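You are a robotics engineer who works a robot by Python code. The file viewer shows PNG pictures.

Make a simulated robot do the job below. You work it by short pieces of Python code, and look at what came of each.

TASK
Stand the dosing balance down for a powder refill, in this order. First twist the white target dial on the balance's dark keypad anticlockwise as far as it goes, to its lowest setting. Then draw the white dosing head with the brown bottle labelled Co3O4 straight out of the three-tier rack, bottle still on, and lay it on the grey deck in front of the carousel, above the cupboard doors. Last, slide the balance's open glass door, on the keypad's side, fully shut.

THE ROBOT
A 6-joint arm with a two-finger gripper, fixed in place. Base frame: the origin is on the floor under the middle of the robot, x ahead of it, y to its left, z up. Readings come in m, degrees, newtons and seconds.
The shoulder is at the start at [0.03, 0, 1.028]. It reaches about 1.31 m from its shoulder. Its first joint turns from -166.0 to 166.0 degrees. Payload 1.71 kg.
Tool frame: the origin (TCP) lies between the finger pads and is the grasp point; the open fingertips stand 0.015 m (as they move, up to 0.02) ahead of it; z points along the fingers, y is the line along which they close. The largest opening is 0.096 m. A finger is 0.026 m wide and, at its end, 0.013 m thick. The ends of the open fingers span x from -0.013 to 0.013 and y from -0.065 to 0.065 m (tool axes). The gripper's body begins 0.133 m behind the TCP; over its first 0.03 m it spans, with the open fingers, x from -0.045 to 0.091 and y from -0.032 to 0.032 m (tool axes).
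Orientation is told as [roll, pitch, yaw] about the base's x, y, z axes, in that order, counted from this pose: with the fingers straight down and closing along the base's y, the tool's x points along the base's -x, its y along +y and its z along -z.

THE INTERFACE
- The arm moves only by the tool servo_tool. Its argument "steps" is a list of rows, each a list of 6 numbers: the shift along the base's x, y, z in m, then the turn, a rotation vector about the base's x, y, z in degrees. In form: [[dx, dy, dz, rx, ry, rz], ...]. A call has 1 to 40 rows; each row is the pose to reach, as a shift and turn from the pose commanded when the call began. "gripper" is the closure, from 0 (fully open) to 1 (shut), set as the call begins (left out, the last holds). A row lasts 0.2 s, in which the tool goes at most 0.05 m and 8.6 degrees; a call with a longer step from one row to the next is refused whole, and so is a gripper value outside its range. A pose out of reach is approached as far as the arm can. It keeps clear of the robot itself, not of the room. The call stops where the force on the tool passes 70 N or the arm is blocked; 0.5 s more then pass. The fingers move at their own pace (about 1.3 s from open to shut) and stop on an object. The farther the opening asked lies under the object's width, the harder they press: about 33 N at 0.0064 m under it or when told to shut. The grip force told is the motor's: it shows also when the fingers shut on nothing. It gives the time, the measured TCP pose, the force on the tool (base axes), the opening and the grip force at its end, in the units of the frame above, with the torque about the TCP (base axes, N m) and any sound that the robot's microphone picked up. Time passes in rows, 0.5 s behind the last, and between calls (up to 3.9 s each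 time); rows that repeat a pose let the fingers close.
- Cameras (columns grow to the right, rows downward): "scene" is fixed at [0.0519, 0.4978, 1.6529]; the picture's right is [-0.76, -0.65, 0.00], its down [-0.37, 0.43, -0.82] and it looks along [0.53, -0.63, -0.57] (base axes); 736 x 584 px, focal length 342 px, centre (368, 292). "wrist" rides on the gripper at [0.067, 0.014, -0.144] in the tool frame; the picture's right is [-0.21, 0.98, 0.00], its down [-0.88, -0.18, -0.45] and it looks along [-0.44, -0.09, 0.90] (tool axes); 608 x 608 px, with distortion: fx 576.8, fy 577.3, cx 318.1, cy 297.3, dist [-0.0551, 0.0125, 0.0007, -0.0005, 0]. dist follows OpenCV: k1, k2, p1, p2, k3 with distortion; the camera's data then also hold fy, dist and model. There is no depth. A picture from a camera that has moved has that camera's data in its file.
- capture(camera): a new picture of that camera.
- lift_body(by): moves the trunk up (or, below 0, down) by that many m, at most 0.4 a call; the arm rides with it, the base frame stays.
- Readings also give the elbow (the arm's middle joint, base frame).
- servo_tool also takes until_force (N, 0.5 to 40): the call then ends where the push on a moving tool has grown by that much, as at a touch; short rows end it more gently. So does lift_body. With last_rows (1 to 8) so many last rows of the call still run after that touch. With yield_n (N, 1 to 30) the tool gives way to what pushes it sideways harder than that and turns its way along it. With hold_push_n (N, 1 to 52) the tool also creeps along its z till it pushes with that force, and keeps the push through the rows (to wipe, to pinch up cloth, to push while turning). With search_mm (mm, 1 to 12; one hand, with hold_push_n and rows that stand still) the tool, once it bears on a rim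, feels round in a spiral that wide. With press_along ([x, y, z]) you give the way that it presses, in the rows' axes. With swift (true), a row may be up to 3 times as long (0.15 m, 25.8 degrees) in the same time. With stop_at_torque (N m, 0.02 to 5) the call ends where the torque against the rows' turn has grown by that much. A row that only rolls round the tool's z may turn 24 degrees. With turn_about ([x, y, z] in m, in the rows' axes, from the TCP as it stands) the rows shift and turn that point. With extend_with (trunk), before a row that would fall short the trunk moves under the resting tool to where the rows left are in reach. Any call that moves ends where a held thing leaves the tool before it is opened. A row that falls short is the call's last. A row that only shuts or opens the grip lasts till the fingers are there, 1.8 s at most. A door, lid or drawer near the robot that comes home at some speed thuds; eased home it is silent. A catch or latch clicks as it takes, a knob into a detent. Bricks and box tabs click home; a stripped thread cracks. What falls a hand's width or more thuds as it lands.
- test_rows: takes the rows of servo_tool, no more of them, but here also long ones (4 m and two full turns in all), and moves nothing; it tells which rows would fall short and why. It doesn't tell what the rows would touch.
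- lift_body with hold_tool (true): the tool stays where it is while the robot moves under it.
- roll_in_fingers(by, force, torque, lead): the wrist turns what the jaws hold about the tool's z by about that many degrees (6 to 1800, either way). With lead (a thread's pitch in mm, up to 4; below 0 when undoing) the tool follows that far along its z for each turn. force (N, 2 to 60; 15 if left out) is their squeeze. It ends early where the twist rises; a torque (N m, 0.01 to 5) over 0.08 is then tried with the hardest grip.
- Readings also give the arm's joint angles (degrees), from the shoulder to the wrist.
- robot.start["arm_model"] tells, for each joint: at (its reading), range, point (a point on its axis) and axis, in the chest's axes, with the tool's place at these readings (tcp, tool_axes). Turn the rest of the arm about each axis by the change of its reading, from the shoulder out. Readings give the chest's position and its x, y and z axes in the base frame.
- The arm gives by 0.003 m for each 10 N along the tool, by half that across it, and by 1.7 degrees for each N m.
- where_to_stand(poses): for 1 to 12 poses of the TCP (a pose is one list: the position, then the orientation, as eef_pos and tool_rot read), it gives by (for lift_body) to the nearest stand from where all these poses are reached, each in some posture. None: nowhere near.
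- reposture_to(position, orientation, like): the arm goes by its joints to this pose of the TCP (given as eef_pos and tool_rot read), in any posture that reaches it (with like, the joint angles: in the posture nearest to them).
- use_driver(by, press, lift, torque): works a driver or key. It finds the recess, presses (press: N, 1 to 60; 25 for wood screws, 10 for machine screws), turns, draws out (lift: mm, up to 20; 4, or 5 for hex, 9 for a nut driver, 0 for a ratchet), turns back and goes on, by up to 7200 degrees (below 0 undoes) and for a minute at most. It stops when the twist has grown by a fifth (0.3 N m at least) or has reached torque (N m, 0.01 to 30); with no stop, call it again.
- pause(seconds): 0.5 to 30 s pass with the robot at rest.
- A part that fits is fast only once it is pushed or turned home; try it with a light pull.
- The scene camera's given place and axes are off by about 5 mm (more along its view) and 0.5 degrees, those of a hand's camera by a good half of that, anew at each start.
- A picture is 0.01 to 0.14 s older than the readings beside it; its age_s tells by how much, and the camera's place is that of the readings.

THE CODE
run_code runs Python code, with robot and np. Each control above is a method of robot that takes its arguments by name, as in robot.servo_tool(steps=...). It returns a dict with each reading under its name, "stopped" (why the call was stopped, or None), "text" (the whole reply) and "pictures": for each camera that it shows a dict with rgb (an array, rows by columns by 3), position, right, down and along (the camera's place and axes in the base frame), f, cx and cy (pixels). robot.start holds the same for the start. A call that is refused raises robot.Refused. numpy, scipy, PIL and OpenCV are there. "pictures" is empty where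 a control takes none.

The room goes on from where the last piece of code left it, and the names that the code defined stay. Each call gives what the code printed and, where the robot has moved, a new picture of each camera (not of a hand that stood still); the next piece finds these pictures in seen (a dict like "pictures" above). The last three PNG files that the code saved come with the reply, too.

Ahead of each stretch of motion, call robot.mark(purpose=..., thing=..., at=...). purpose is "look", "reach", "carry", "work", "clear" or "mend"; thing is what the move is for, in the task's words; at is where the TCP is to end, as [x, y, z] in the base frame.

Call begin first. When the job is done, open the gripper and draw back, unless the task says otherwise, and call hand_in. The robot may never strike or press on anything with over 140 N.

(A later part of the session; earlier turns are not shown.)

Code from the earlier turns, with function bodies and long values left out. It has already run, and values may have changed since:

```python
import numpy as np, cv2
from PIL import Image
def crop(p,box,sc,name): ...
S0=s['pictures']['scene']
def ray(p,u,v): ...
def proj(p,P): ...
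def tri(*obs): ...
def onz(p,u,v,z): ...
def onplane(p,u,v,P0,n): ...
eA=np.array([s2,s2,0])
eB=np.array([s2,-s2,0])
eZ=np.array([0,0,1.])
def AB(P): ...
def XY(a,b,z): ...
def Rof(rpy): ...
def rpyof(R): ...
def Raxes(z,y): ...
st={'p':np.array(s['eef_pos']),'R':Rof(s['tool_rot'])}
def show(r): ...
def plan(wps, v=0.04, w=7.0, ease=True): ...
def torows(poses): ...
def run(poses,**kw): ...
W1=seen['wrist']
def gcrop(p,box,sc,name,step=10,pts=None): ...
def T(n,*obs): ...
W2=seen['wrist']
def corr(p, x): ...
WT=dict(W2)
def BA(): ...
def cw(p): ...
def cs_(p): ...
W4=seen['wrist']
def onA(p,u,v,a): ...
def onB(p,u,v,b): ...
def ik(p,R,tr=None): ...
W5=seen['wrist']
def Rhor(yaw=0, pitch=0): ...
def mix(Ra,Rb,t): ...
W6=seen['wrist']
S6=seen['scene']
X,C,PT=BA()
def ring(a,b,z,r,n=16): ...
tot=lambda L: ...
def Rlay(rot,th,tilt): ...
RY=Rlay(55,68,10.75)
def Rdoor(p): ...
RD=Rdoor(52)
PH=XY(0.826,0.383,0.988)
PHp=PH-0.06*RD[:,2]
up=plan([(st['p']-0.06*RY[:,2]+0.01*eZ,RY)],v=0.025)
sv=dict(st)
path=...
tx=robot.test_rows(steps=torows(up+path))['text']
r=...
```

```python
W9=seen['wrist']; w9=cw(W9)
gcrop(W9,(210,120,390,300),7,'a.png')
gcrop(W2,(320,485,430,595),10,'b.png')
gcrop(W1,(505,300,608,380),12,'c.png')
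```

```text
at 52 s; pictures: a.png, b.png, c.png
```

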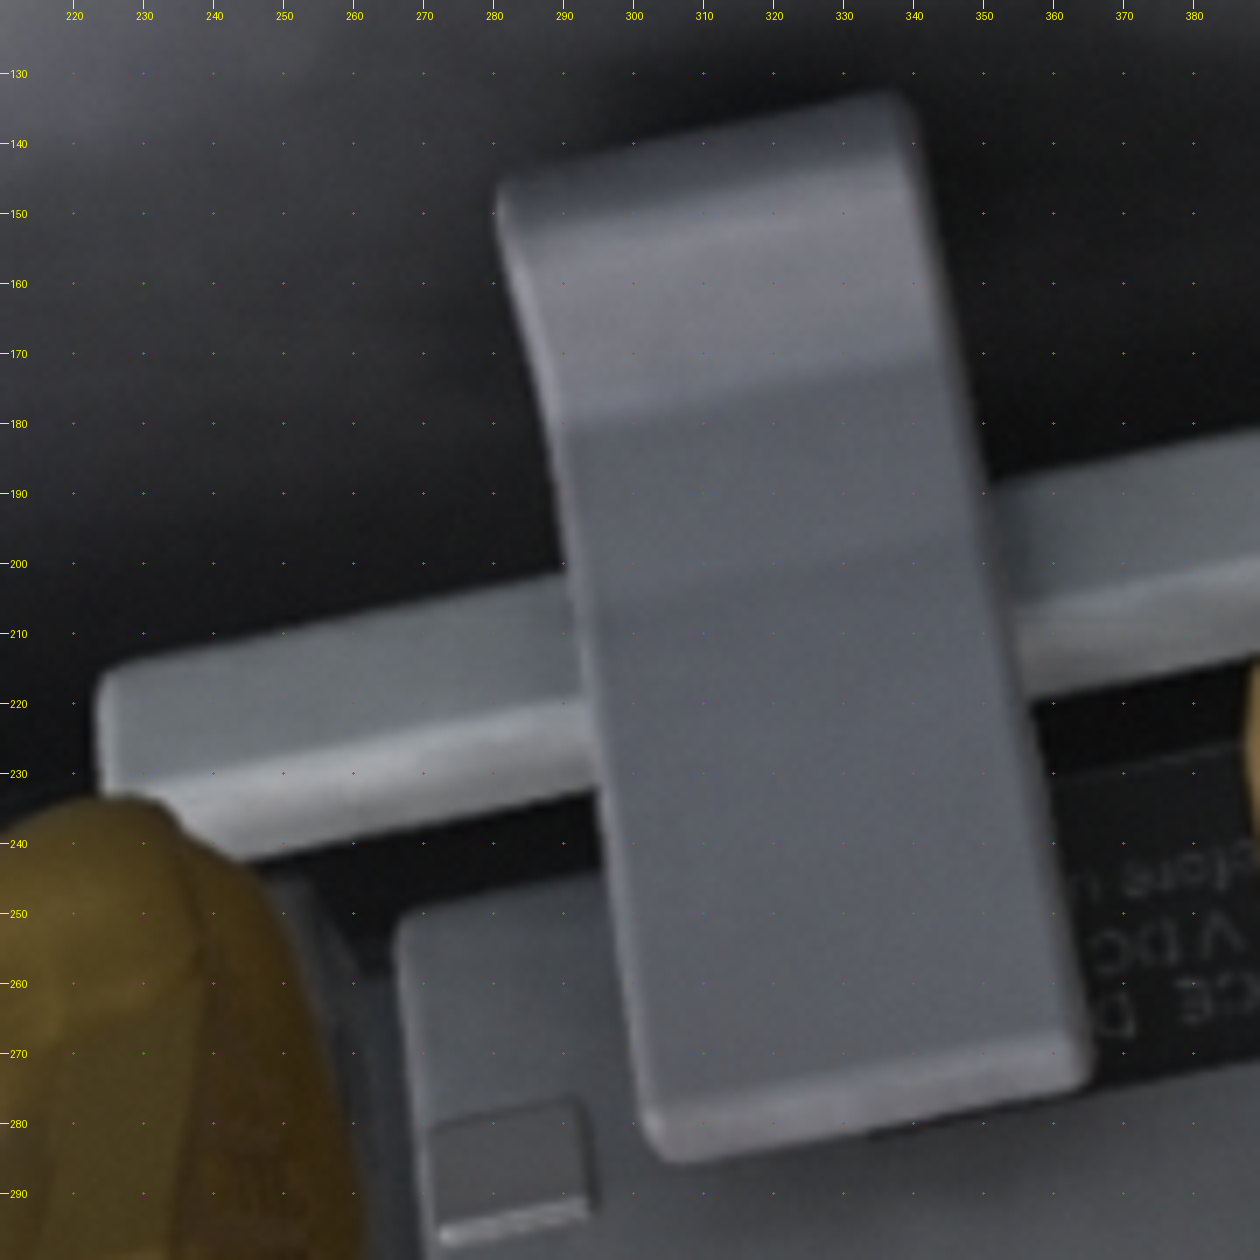

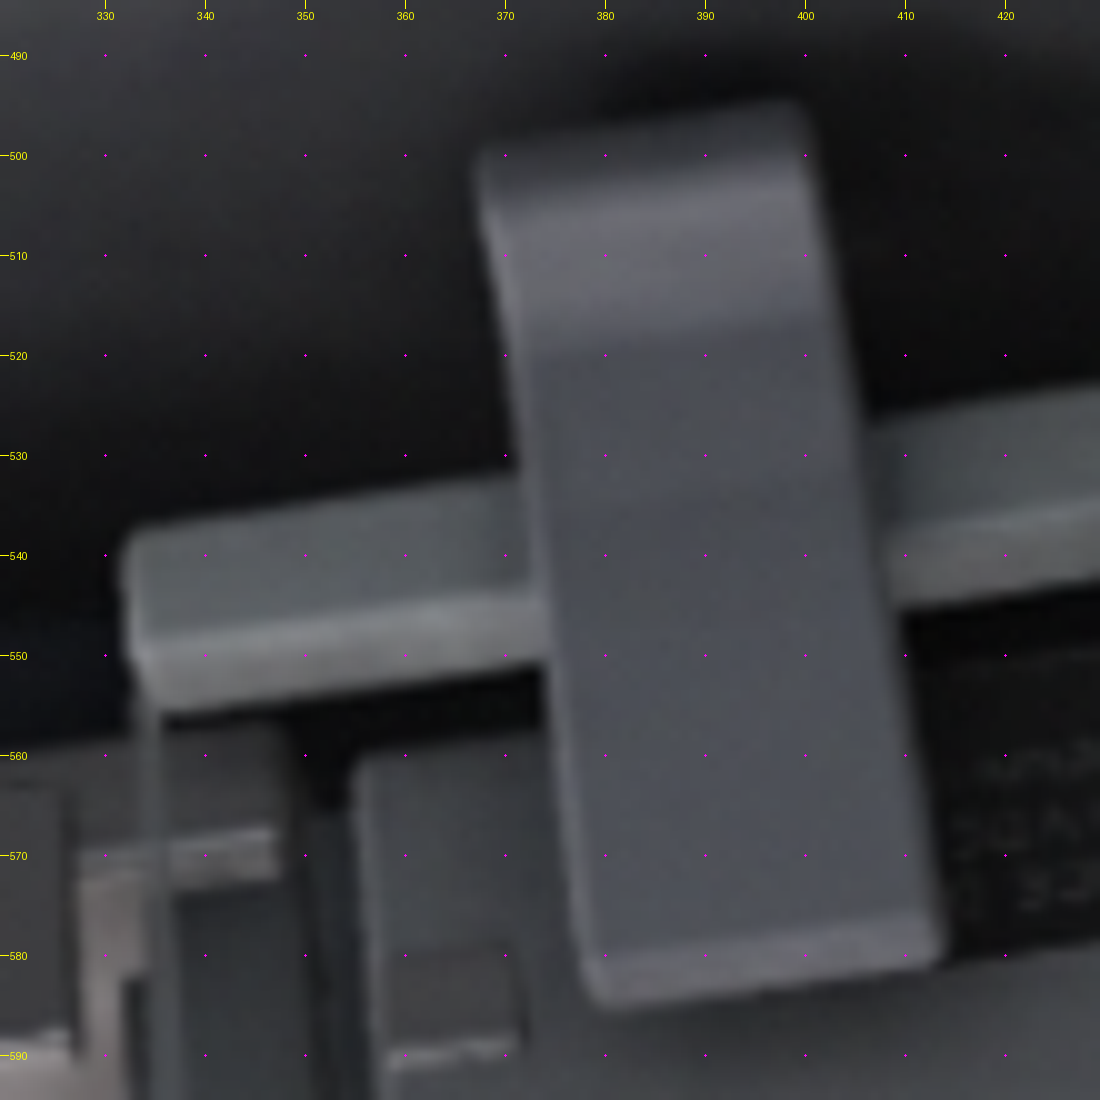

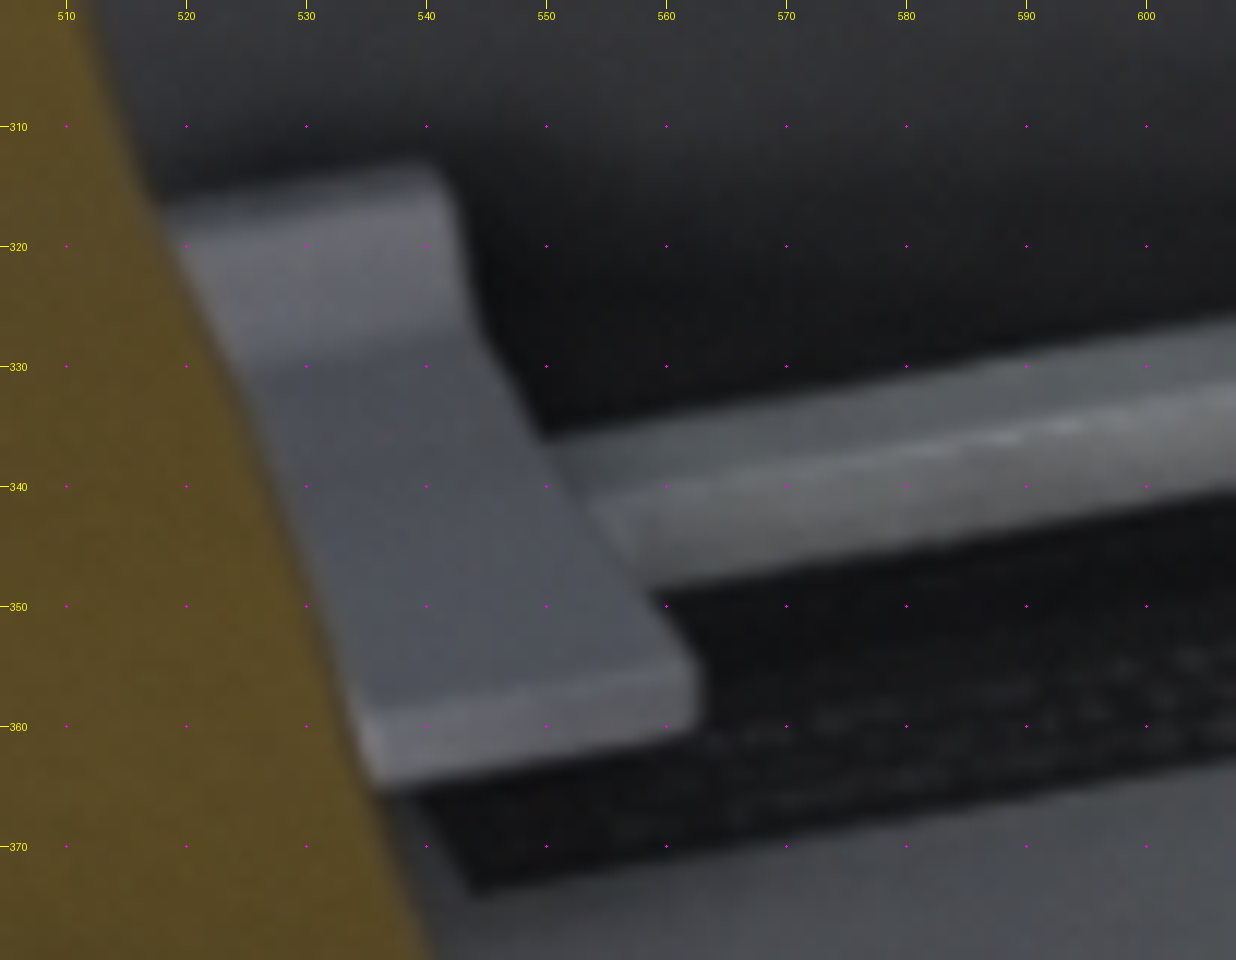

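```python
w1,w2=C['W1'],C['W2']
T('top back L',(w1,535.5,365.5),(w2,379,585.5),(w9,303.5,286))
T('top front L',(w1,534.3,359),(w2,377.7,580.5),(w9,301.5,278))
T('top back R',(w1,563,360.5),(w2,414,580.5),(w9,365.5,274.5))
T('top front R',(w1,562.5,354),(w2,413.5,575.5),(w9,364.5,266.5))
T('bend R',(w1,544.5,326.5),(w2,403.5,515),(w9,346,170))
T('lip R',(w1,542,315),(w2,401,500),(w9,341,140.5))
T('pin',(w1,394,374.5),(w2,222.5,560),(w9,50,266))
T('rail corner',(w2,332,537.5),(w9,223.5,215.5),(cw(W5),49,440),(C['S'],207.7,358.3))
# rail edges are lines along A: intersect in the B-z plane
def lineBZ(*obs):
    M=[];b=[]
    for p,u,v in obs:
        o,d=ray(p,u,v); o=AB(o)[1:]; d=np.array([d@eB,d[2]]); n=np.array([-d[1],d[0]])/np.linalg.norm(d); M.append(n); b.append(n@o)
    return np.linalg.lstsq(np.array(M),np.array(b),rcond=None)[0].round(4)
print('rail bottom front',lineBZ((w1,580,330.7),(w2,420,524.3),(w9,370,184.5)))
print('rail top front',lineBZ((w1,580,336.3),(w2,420,536),(w9,370,203.5)))
print('rail top back',lineBZ((w1,580,345),(w2,420,544),(w9,370,216.5)))
print('front wall',[AB(onz(w1,*uv,z)) for uv,z in[((302,408),1.008),((308,408),1.008),((312,388),0.965)]], 'far handle',[AB(onz(w1,*uv,1.009)) for uv in[(371,580),(393,577)]])
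```

```text
top back L [0.8593 0.292  1.0082] AB [0.8141 0.4011 1.0082] [[-0.9, -0.3], [0.7, -0.8], [0.7, 2.2]]
top front L [0.8551 0.2962 1.0075] AB [0.8141 0.3952 1.0075] [[-0.2, -0.1], [0.7, -1.1], [-0.6, 1.9]]
top back R [0.8759 0.3086 1.0081] AB [0.8376 0.4011 1.0081] [[-0.5, -0.2], [0.9, -0.9], [-0.6, 1.9]]
top front R [0.8717 0.3131 1.0078] AB [0.8378 0.395  1.0078] [[-0.0, -0.0], [0.6, -0.9], [-0.9, 1.6]]
bend R [0.87   0.3144 0.9645] AB [0.8375 0.3929 0.9645] [[0.2, -0.0], [0.3, -0.6], [-0.9, 1.1]]
lip R [0.8644 0.3204 0.9572] AB [0.8378 0.3847 0.9572] [[-0.0, -0.3], [0.4, -1.2], [-0.6, 2.9]]
pin [0.7863 0.1987 0.9656] AB [0.6965 0.4155 0.9656] [[-0.0, -0.2], [-0.1, -0.7], [0.7, 1.4]]
rail corner [0.8377 0.2716 0.9694] AB [0.7844 0.4003 0.9694] [[0.7, -0.3], [-0.2, 2.4], [0.1, -2.1], [-0.2, -0.1]]
rail bottom front [0.4013 0.9682]
rail top front [0.4012 0.9772]
rail top back [0.4098 0.978 ]
front wall [array([0.6122, 0.405 , 1.008 ]), array([0.6173, 0.406 , 1.008 ]), array([0.618 , 0.4156, 0.965 ])] far handle [array([0.6345, 0.6394, 1.009 ]), array([0.658 , 0.6394, 1.009 ])]
at 52 s; pictures: none, as the robot has not moved
```

```python
wt=corr(WT,X[6:12])
pts=[np.array([x,-0.0867/2-0.15*z,z]) for x in(-0.013,0,0.013) for z in(-0.015,0,0.015)]
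wt['rgb']=W6['rgb']; gcrop(wt,(90,230,220,400),7,'a.png',10,pts)
pts=[np.array([x,0.0867/2+0.15*z,z]) for x in(-0.013,0,0.013) for z in(-0.015,0,0.015)]
gcrop(wt,(440,165,570,335),7,'b.png',10,pts)
Rm=Rof([-4.1,89.6,-153.2]); pm=np.array([0.8922,-0.2549,1.4602])
gcrop(cs_(S6),(300,120,350,152),22,'c.png',10,[pm+Rm@[x,-0.055,z] for x in(-0.013,0.013) for z in(0,0.015)])
```

```text
at 52 s; pictures: a.png, b.png, c.png
```

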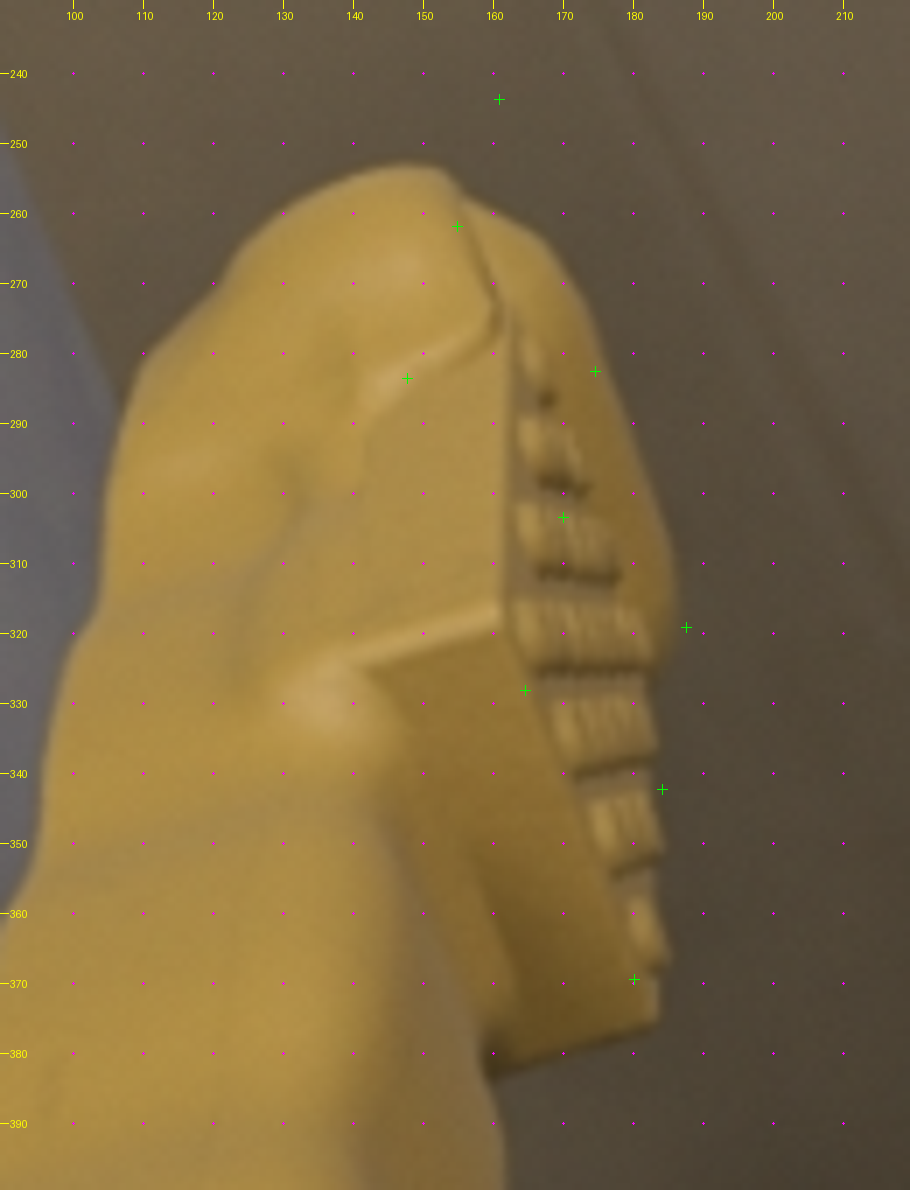

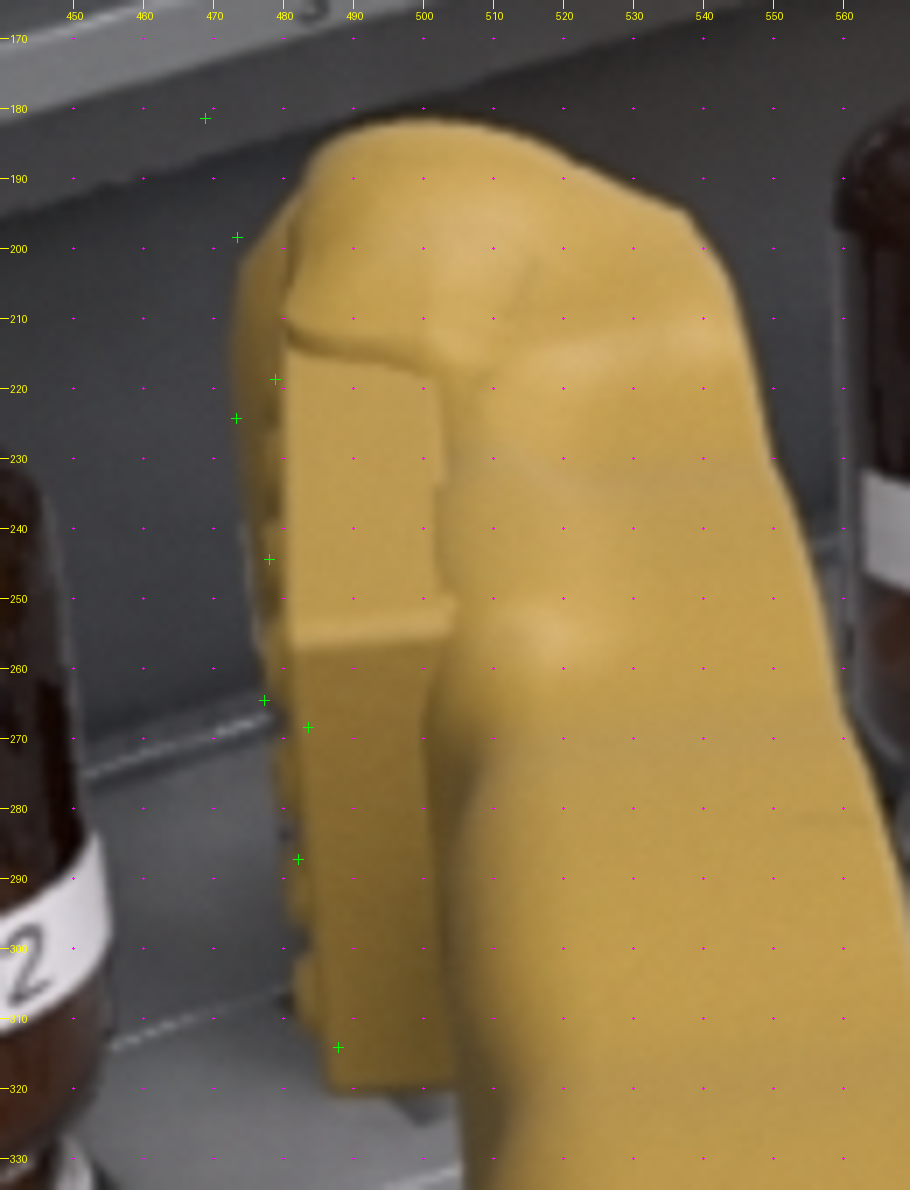

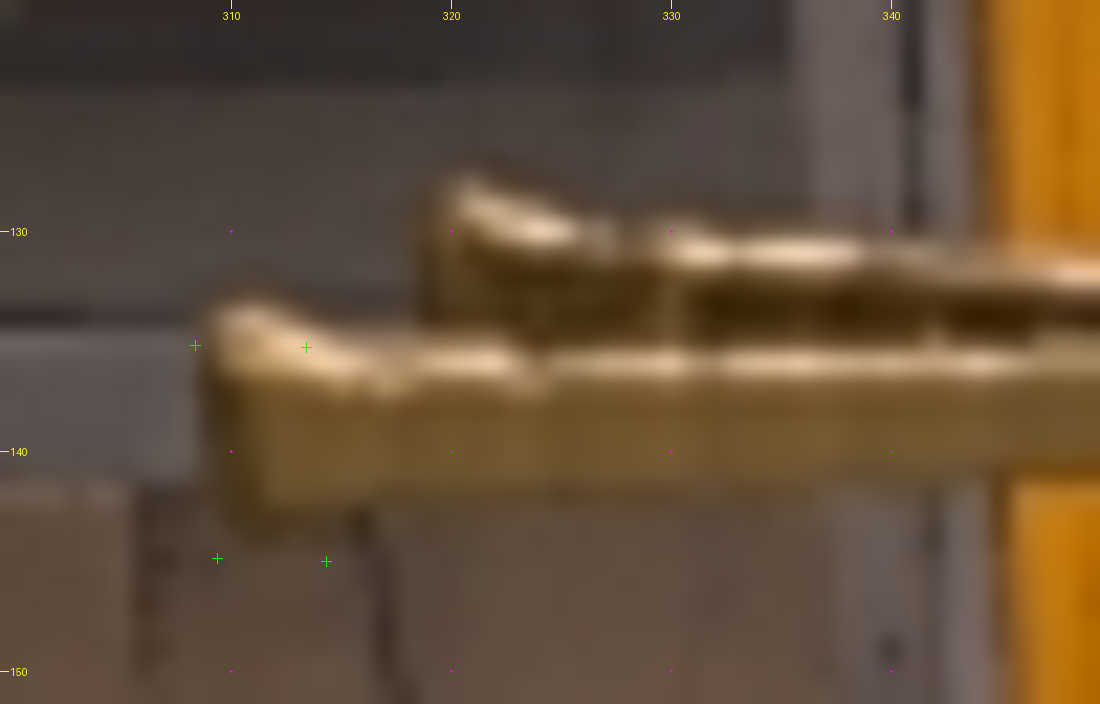

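```python
PH=XY(0.826,0.3838,0.995)
robot.mark(purpose='reach',thing="balance's glass door",at=PH.round(3).tolist())
r=run(plan([(PH,RD)],v=0.005,ease=False),until_force=3)
if not r['stopped']:
    r=run([(PH,RD)]*2,gripper=0.84)
```

```text
{'stopped': None, 'time_s': 55.4, 'eef_pos': [0.8562, 0.3118, 0.9946], 'tool_rot': [0.2, -38.3, -45.1], 'contact_force': [0.0, -0.2, -0.2], 'ft_torque': [-0.02, 0.01, 0.01], 'opening': 0.04, 'finger_force': 0.1, 'joint angles': [-31.2, 38.0, 0.0, 118.1, -38.0, 80.8, 79.7], 'elbow': [0.2934, 0.1609, 1.4216]} AB [0.8259 0.3849 0.9946]
  > joints allow a turn about the tool's z of: [90.0, -250.0]
  > trunk travel left (down, up): [-0.195, 0.195]
{'stopped': None, 'time_s': 56.5, 'eef_pos': [0.8556, 0.313, 0.9951], 'tool_rot': [0.1, -38.3, -45.1], 'contact_force': [-0.8, -1.3, 1.7], 'ft_torque': [-0.11, 0.09, -0.14], 'opening': 0.0239, 'finger_force': 26.7, 'joint angles': [-31.3, 38.0, 0.0, 118.0, -38.0, 80.9, 79.7], 'elbow': [0.2934, 0.1609, 1.4216]} AB [0.8263 0.3837 0.9951]
  > mean force: [-0.3, -1.06, 0.69]
  > joints allow a turn about the tool's z of: [90.0, -250.0]
  > trunk travel left (down, up): [-0.195, 0.195]
at 57 s; pictures: scene, wrist
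```

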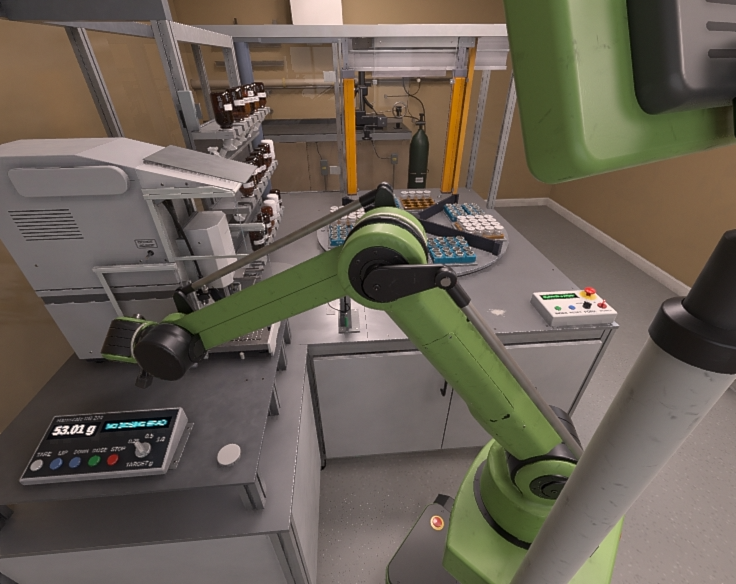

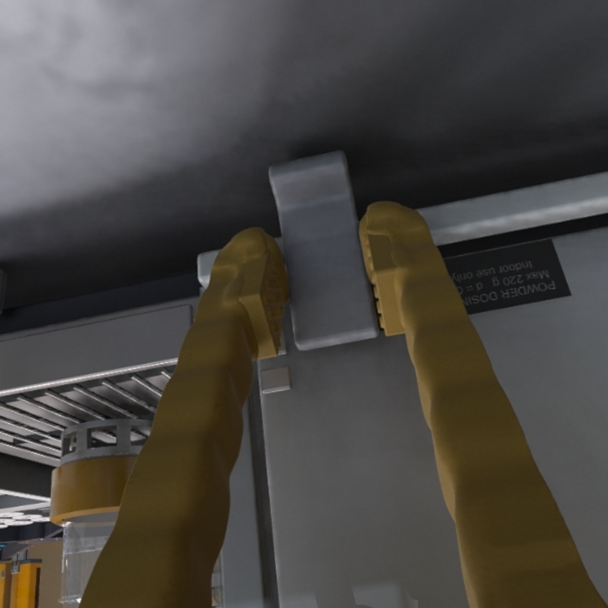

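```python
robot.mark(purpose='work',thing="balance's glass door",at=(PH-0.178*eA).round(3).tolist())
ds=list(np.arange(0.01,0.1601,0.01))+list(np.arange(0.162,0.1921,0.002))
poses=[(PH-d*eA,RD) for d in ds]
print(len(poses),robot.test_rows(steps=torows(poses))['text'])
r=run(poses,until_force=12)
print('travel',(PH-np.array(r['eef_pos']))@eA)
```

```text
32 every row is in reach
{'stopped': "stopped in row 22: the force on the tool changed by as much as was asked; the commanded pose now lies on the row's line, as far along as the tool got", 'time_s': 64.7, 'eef_pos': [0.7402, 0.1965, 0.9941], 'tool_rot': [0.3, -38.3, -45.0], 'contact_force': [3.0, 0.0, 2.0], 'ft_torque': [0.12, -0.12, 0.18], 'opening': 0.0239, 'finger_force': 27.0, 'joint angles': [-27.8, 22.7, 0.0, 128.3, -37.5, 78.6, 76.9], 'elbow': [0.198, 0.0898, 1.487]} AB [0.6623 0.3845 0.9941]
  > joints allow a turn about the tool's z of: [90.0, -240.0]
  > trunk travel left (down, up): [-0.195, 0.195]
  > heard: thud
  > stopped in row 22: the force on the tool changed by as much as was asked; the commanded pose now lies on the row's line, as far along as the tool got
travel 0.163653078062561
at 65 s; pictures: scene, wrist
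```

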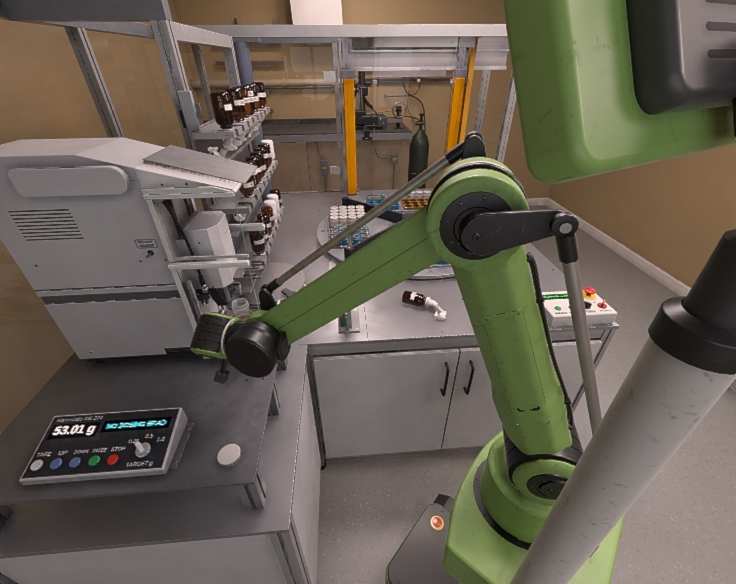

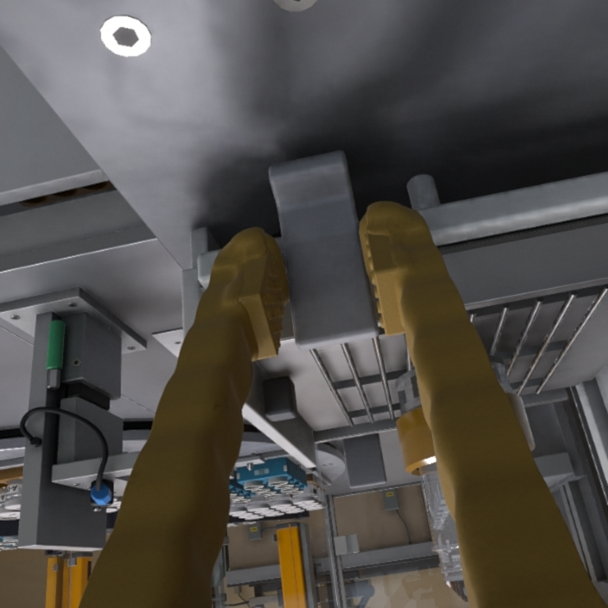

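```python
W10=seen['wrist']; S10=seen['scene']; w10=cw(W10)
gcrop(W10,(160,210,280,350),8,'a.png')
gcrop(S10,(150,235,290,320),9,'b.png')
print('rail corner',onB(w10,197,256,0.401))
print('front wall foot',[AB(onz(w10,*uv,0.948)) for uv in[(192,230),(207,227)]])
print(onB(C['S'],248,255,0.408))
```

```text
rail corner [0.6189 0.401  0.9688]
front wall foot [array([0.6124, 0.4158, 0.948 ]), array([0.6181, 0.4158, 0.948 ])]
[0.6138 0.408  1.2794]
at 65 s; pictures: a.png, b.png
```

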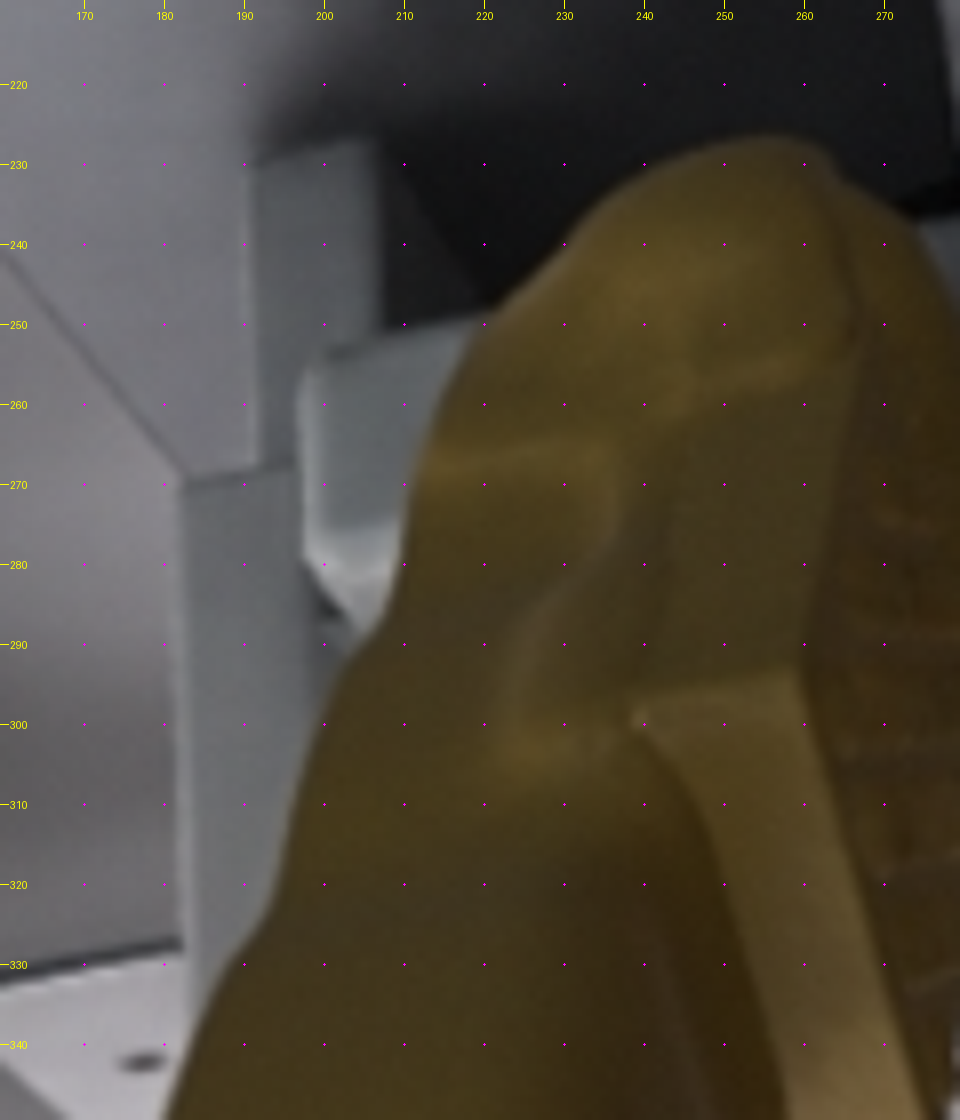

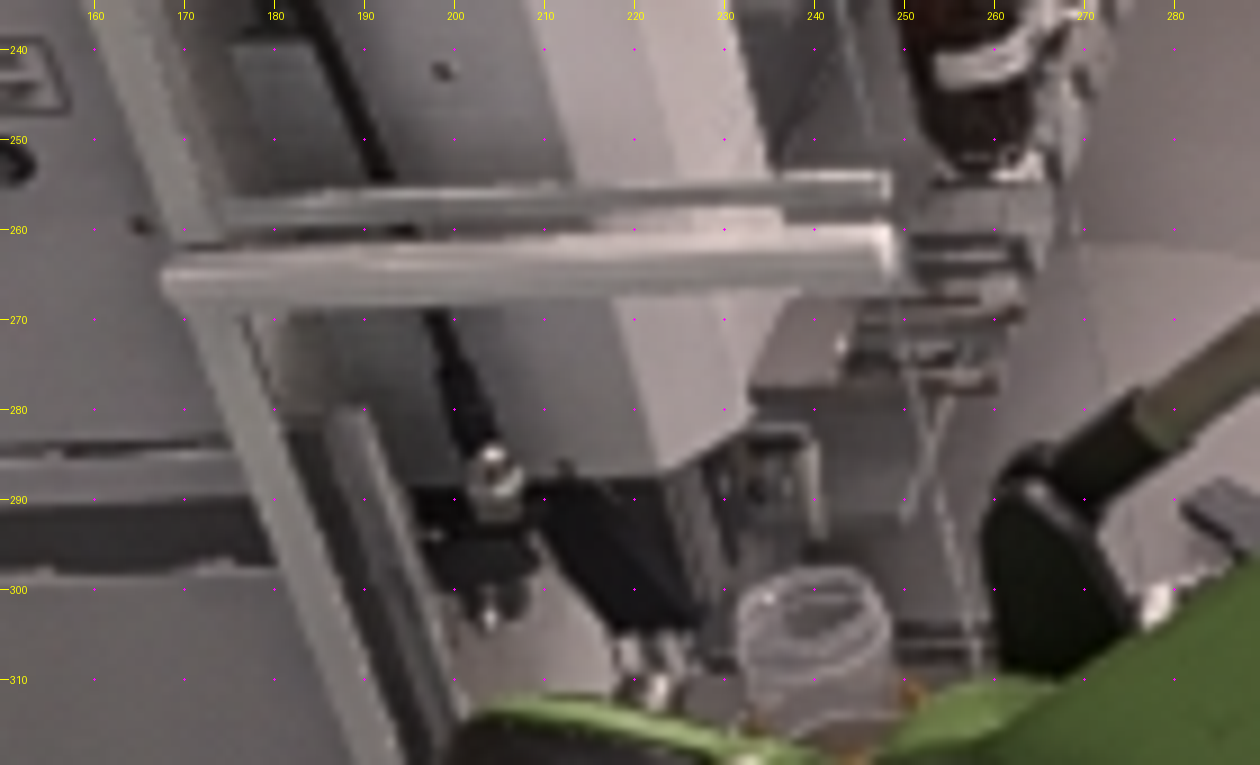

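```python
st['R']=RD; p0=st['p'].copy(); Pe=p0-0.15*RD[:,2]
robot.mark(purpose='clear',thing="balance's glass door",at=Pe.round(3).tolist())
r=run([(p0,RD)]*3+plan([(Pe,RD)],v=0.03),gripper=0.45)
```

```text
{'stopped': None, 'time_s': 67.6, 'eef_pos': [0.6735, 0.2599, 1.112], 'tool_rot': [0.3, -38.2, -45.0], 'contact_force': [-0.5, -0.4, 0.3], 'ft_torque': [-0.04, -0.01, -0.04], 'opening': 0.053, 'finger_force': 0.0, 'joint angles': [-35.9, 13.1, 0.0, 114.8, -38.4, 83.6, 83.3], 'elbow': [0.1204, 0.0653, 1.5154]} AB [0.66   0.2925 1.112 ]
  > joints allow a turn about the tool's z of: [90.0, -250.0]
  > trunk travel left (down, up): [-0.195, 0.195]
at 68 s; pictures: scene, wrist
```

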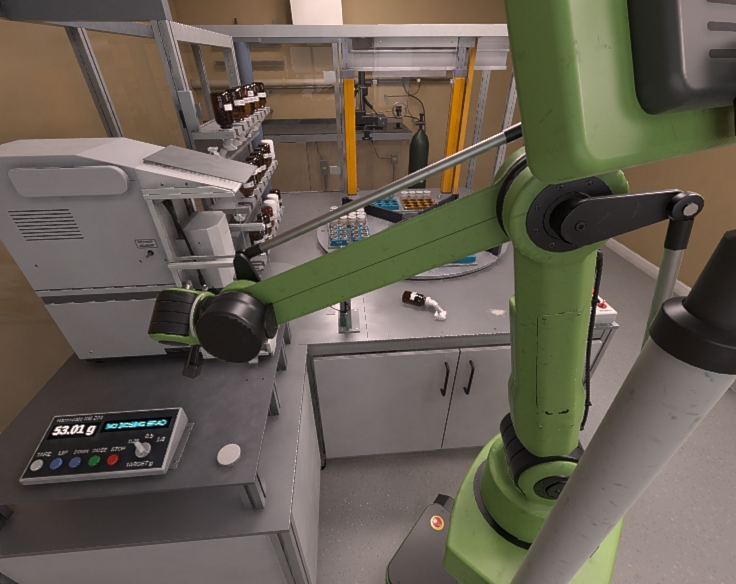

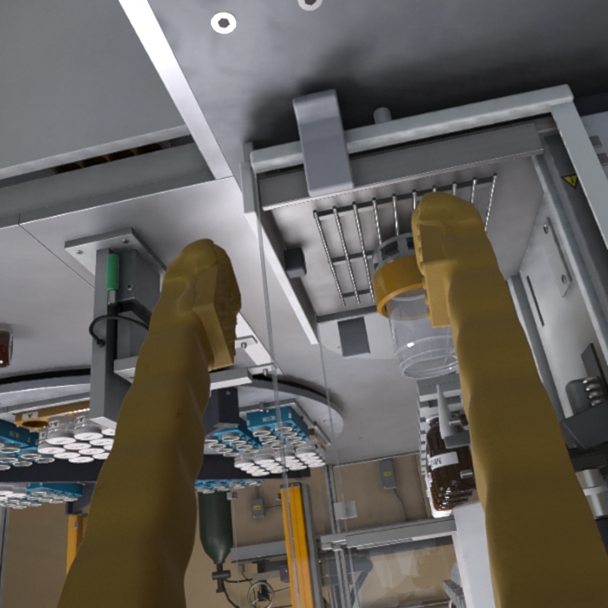

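```python
W11=seen['wrist']; S11=seen['scene']; w11=cw(W11)
gcrop(W11,(220,80,370,260),6,'a.png')
print('rail corner',onB(w11,250,152,0.401),'wall',[AB(onz(w11,*uv,0.948)) for uv in[(243.5,144),(252.5,142)]])
def pair(box,sc,name):
    a=np.hstack([p['rgb'][box[1]:box[3],box[0]:box[2]] for p in(S0,S11)]); Image.fromarray(a).resize((a.shape[1]*sc,a.shape[0]*sc),Image.BICUBIC).save(name)
pair((100,410,190,480),8,'b.png'); pair((190,70,480,350),3,'c.png')
```

```text
rail corner [0.6198 0.401  0.9693] wall [array([0.6128, 0.4172, 0.948 ]), array([0.6184, 0.4172, 0.948 ])]
at 68 s; pictures: a.png, b.png, c.png
```

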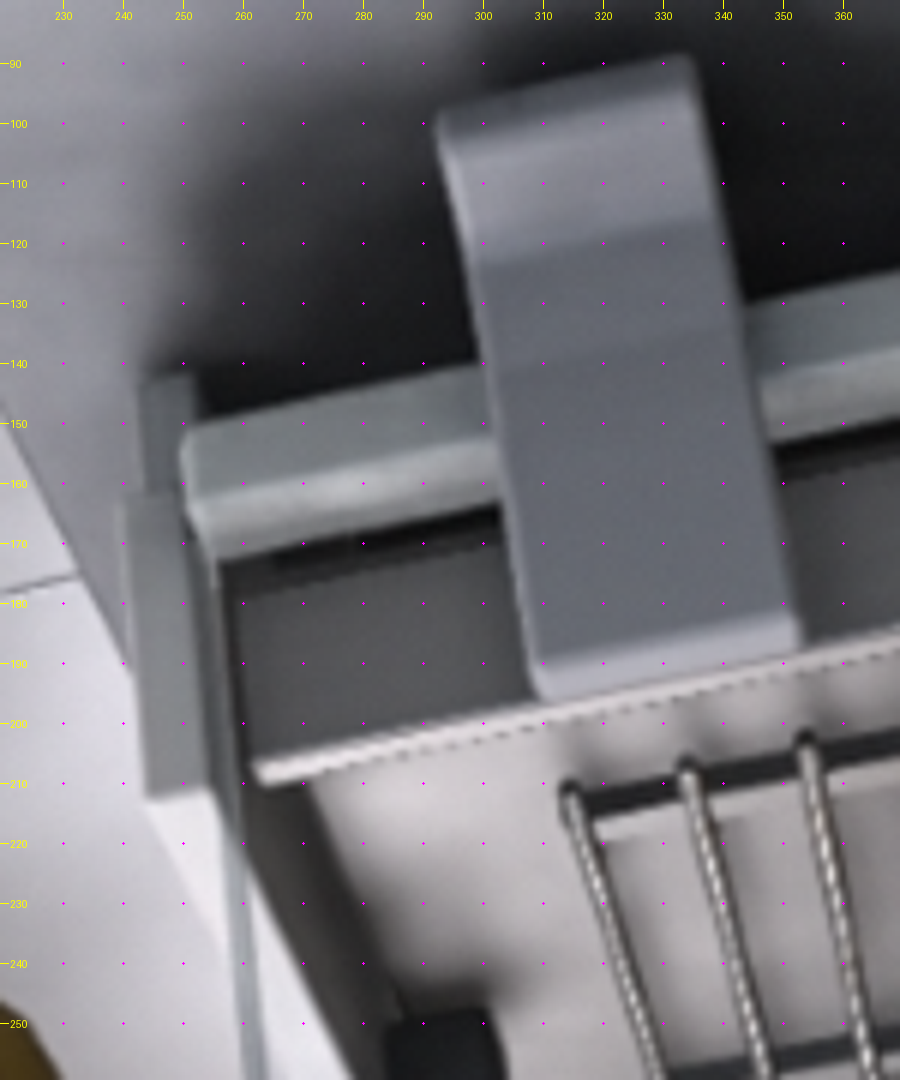

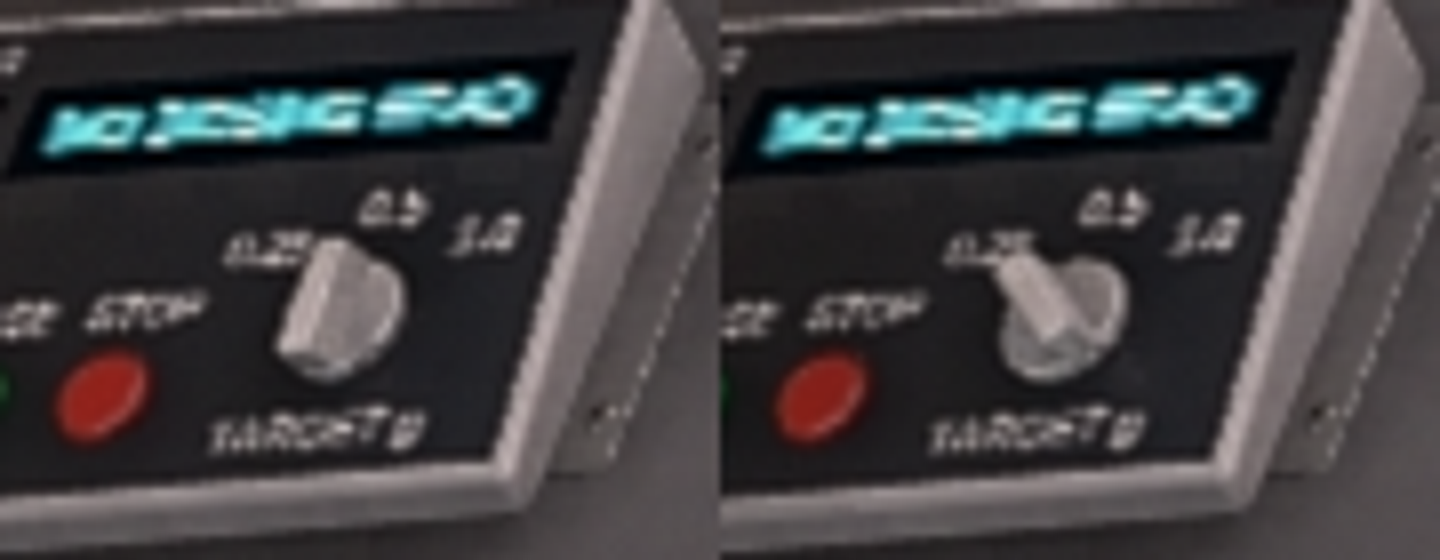

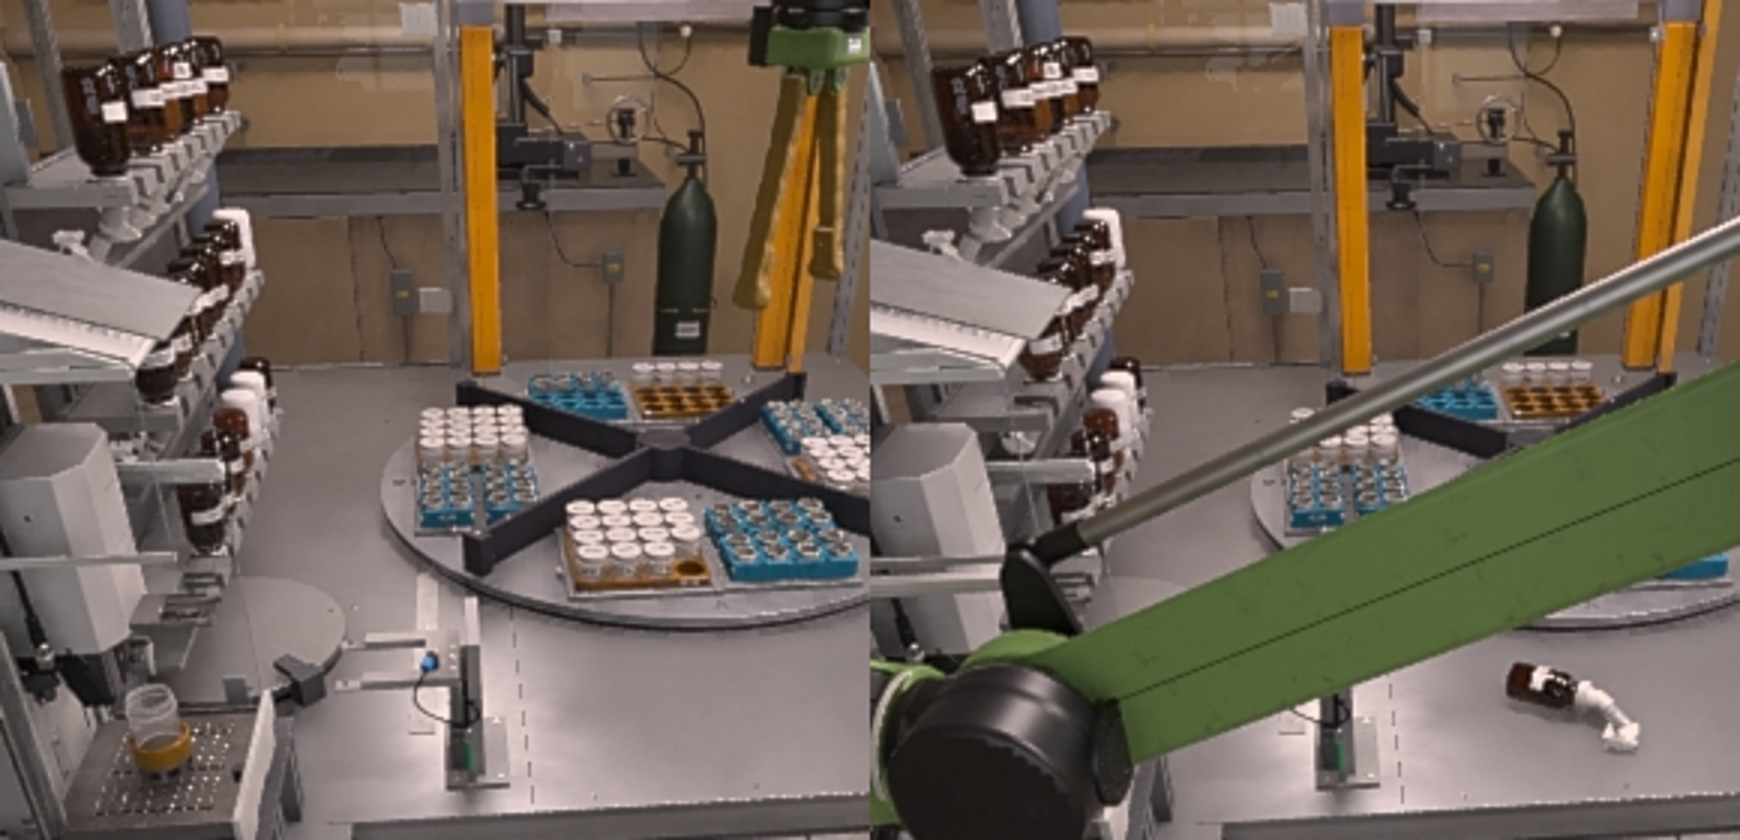

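Request:
hand_in()

```text
Handed in.
```

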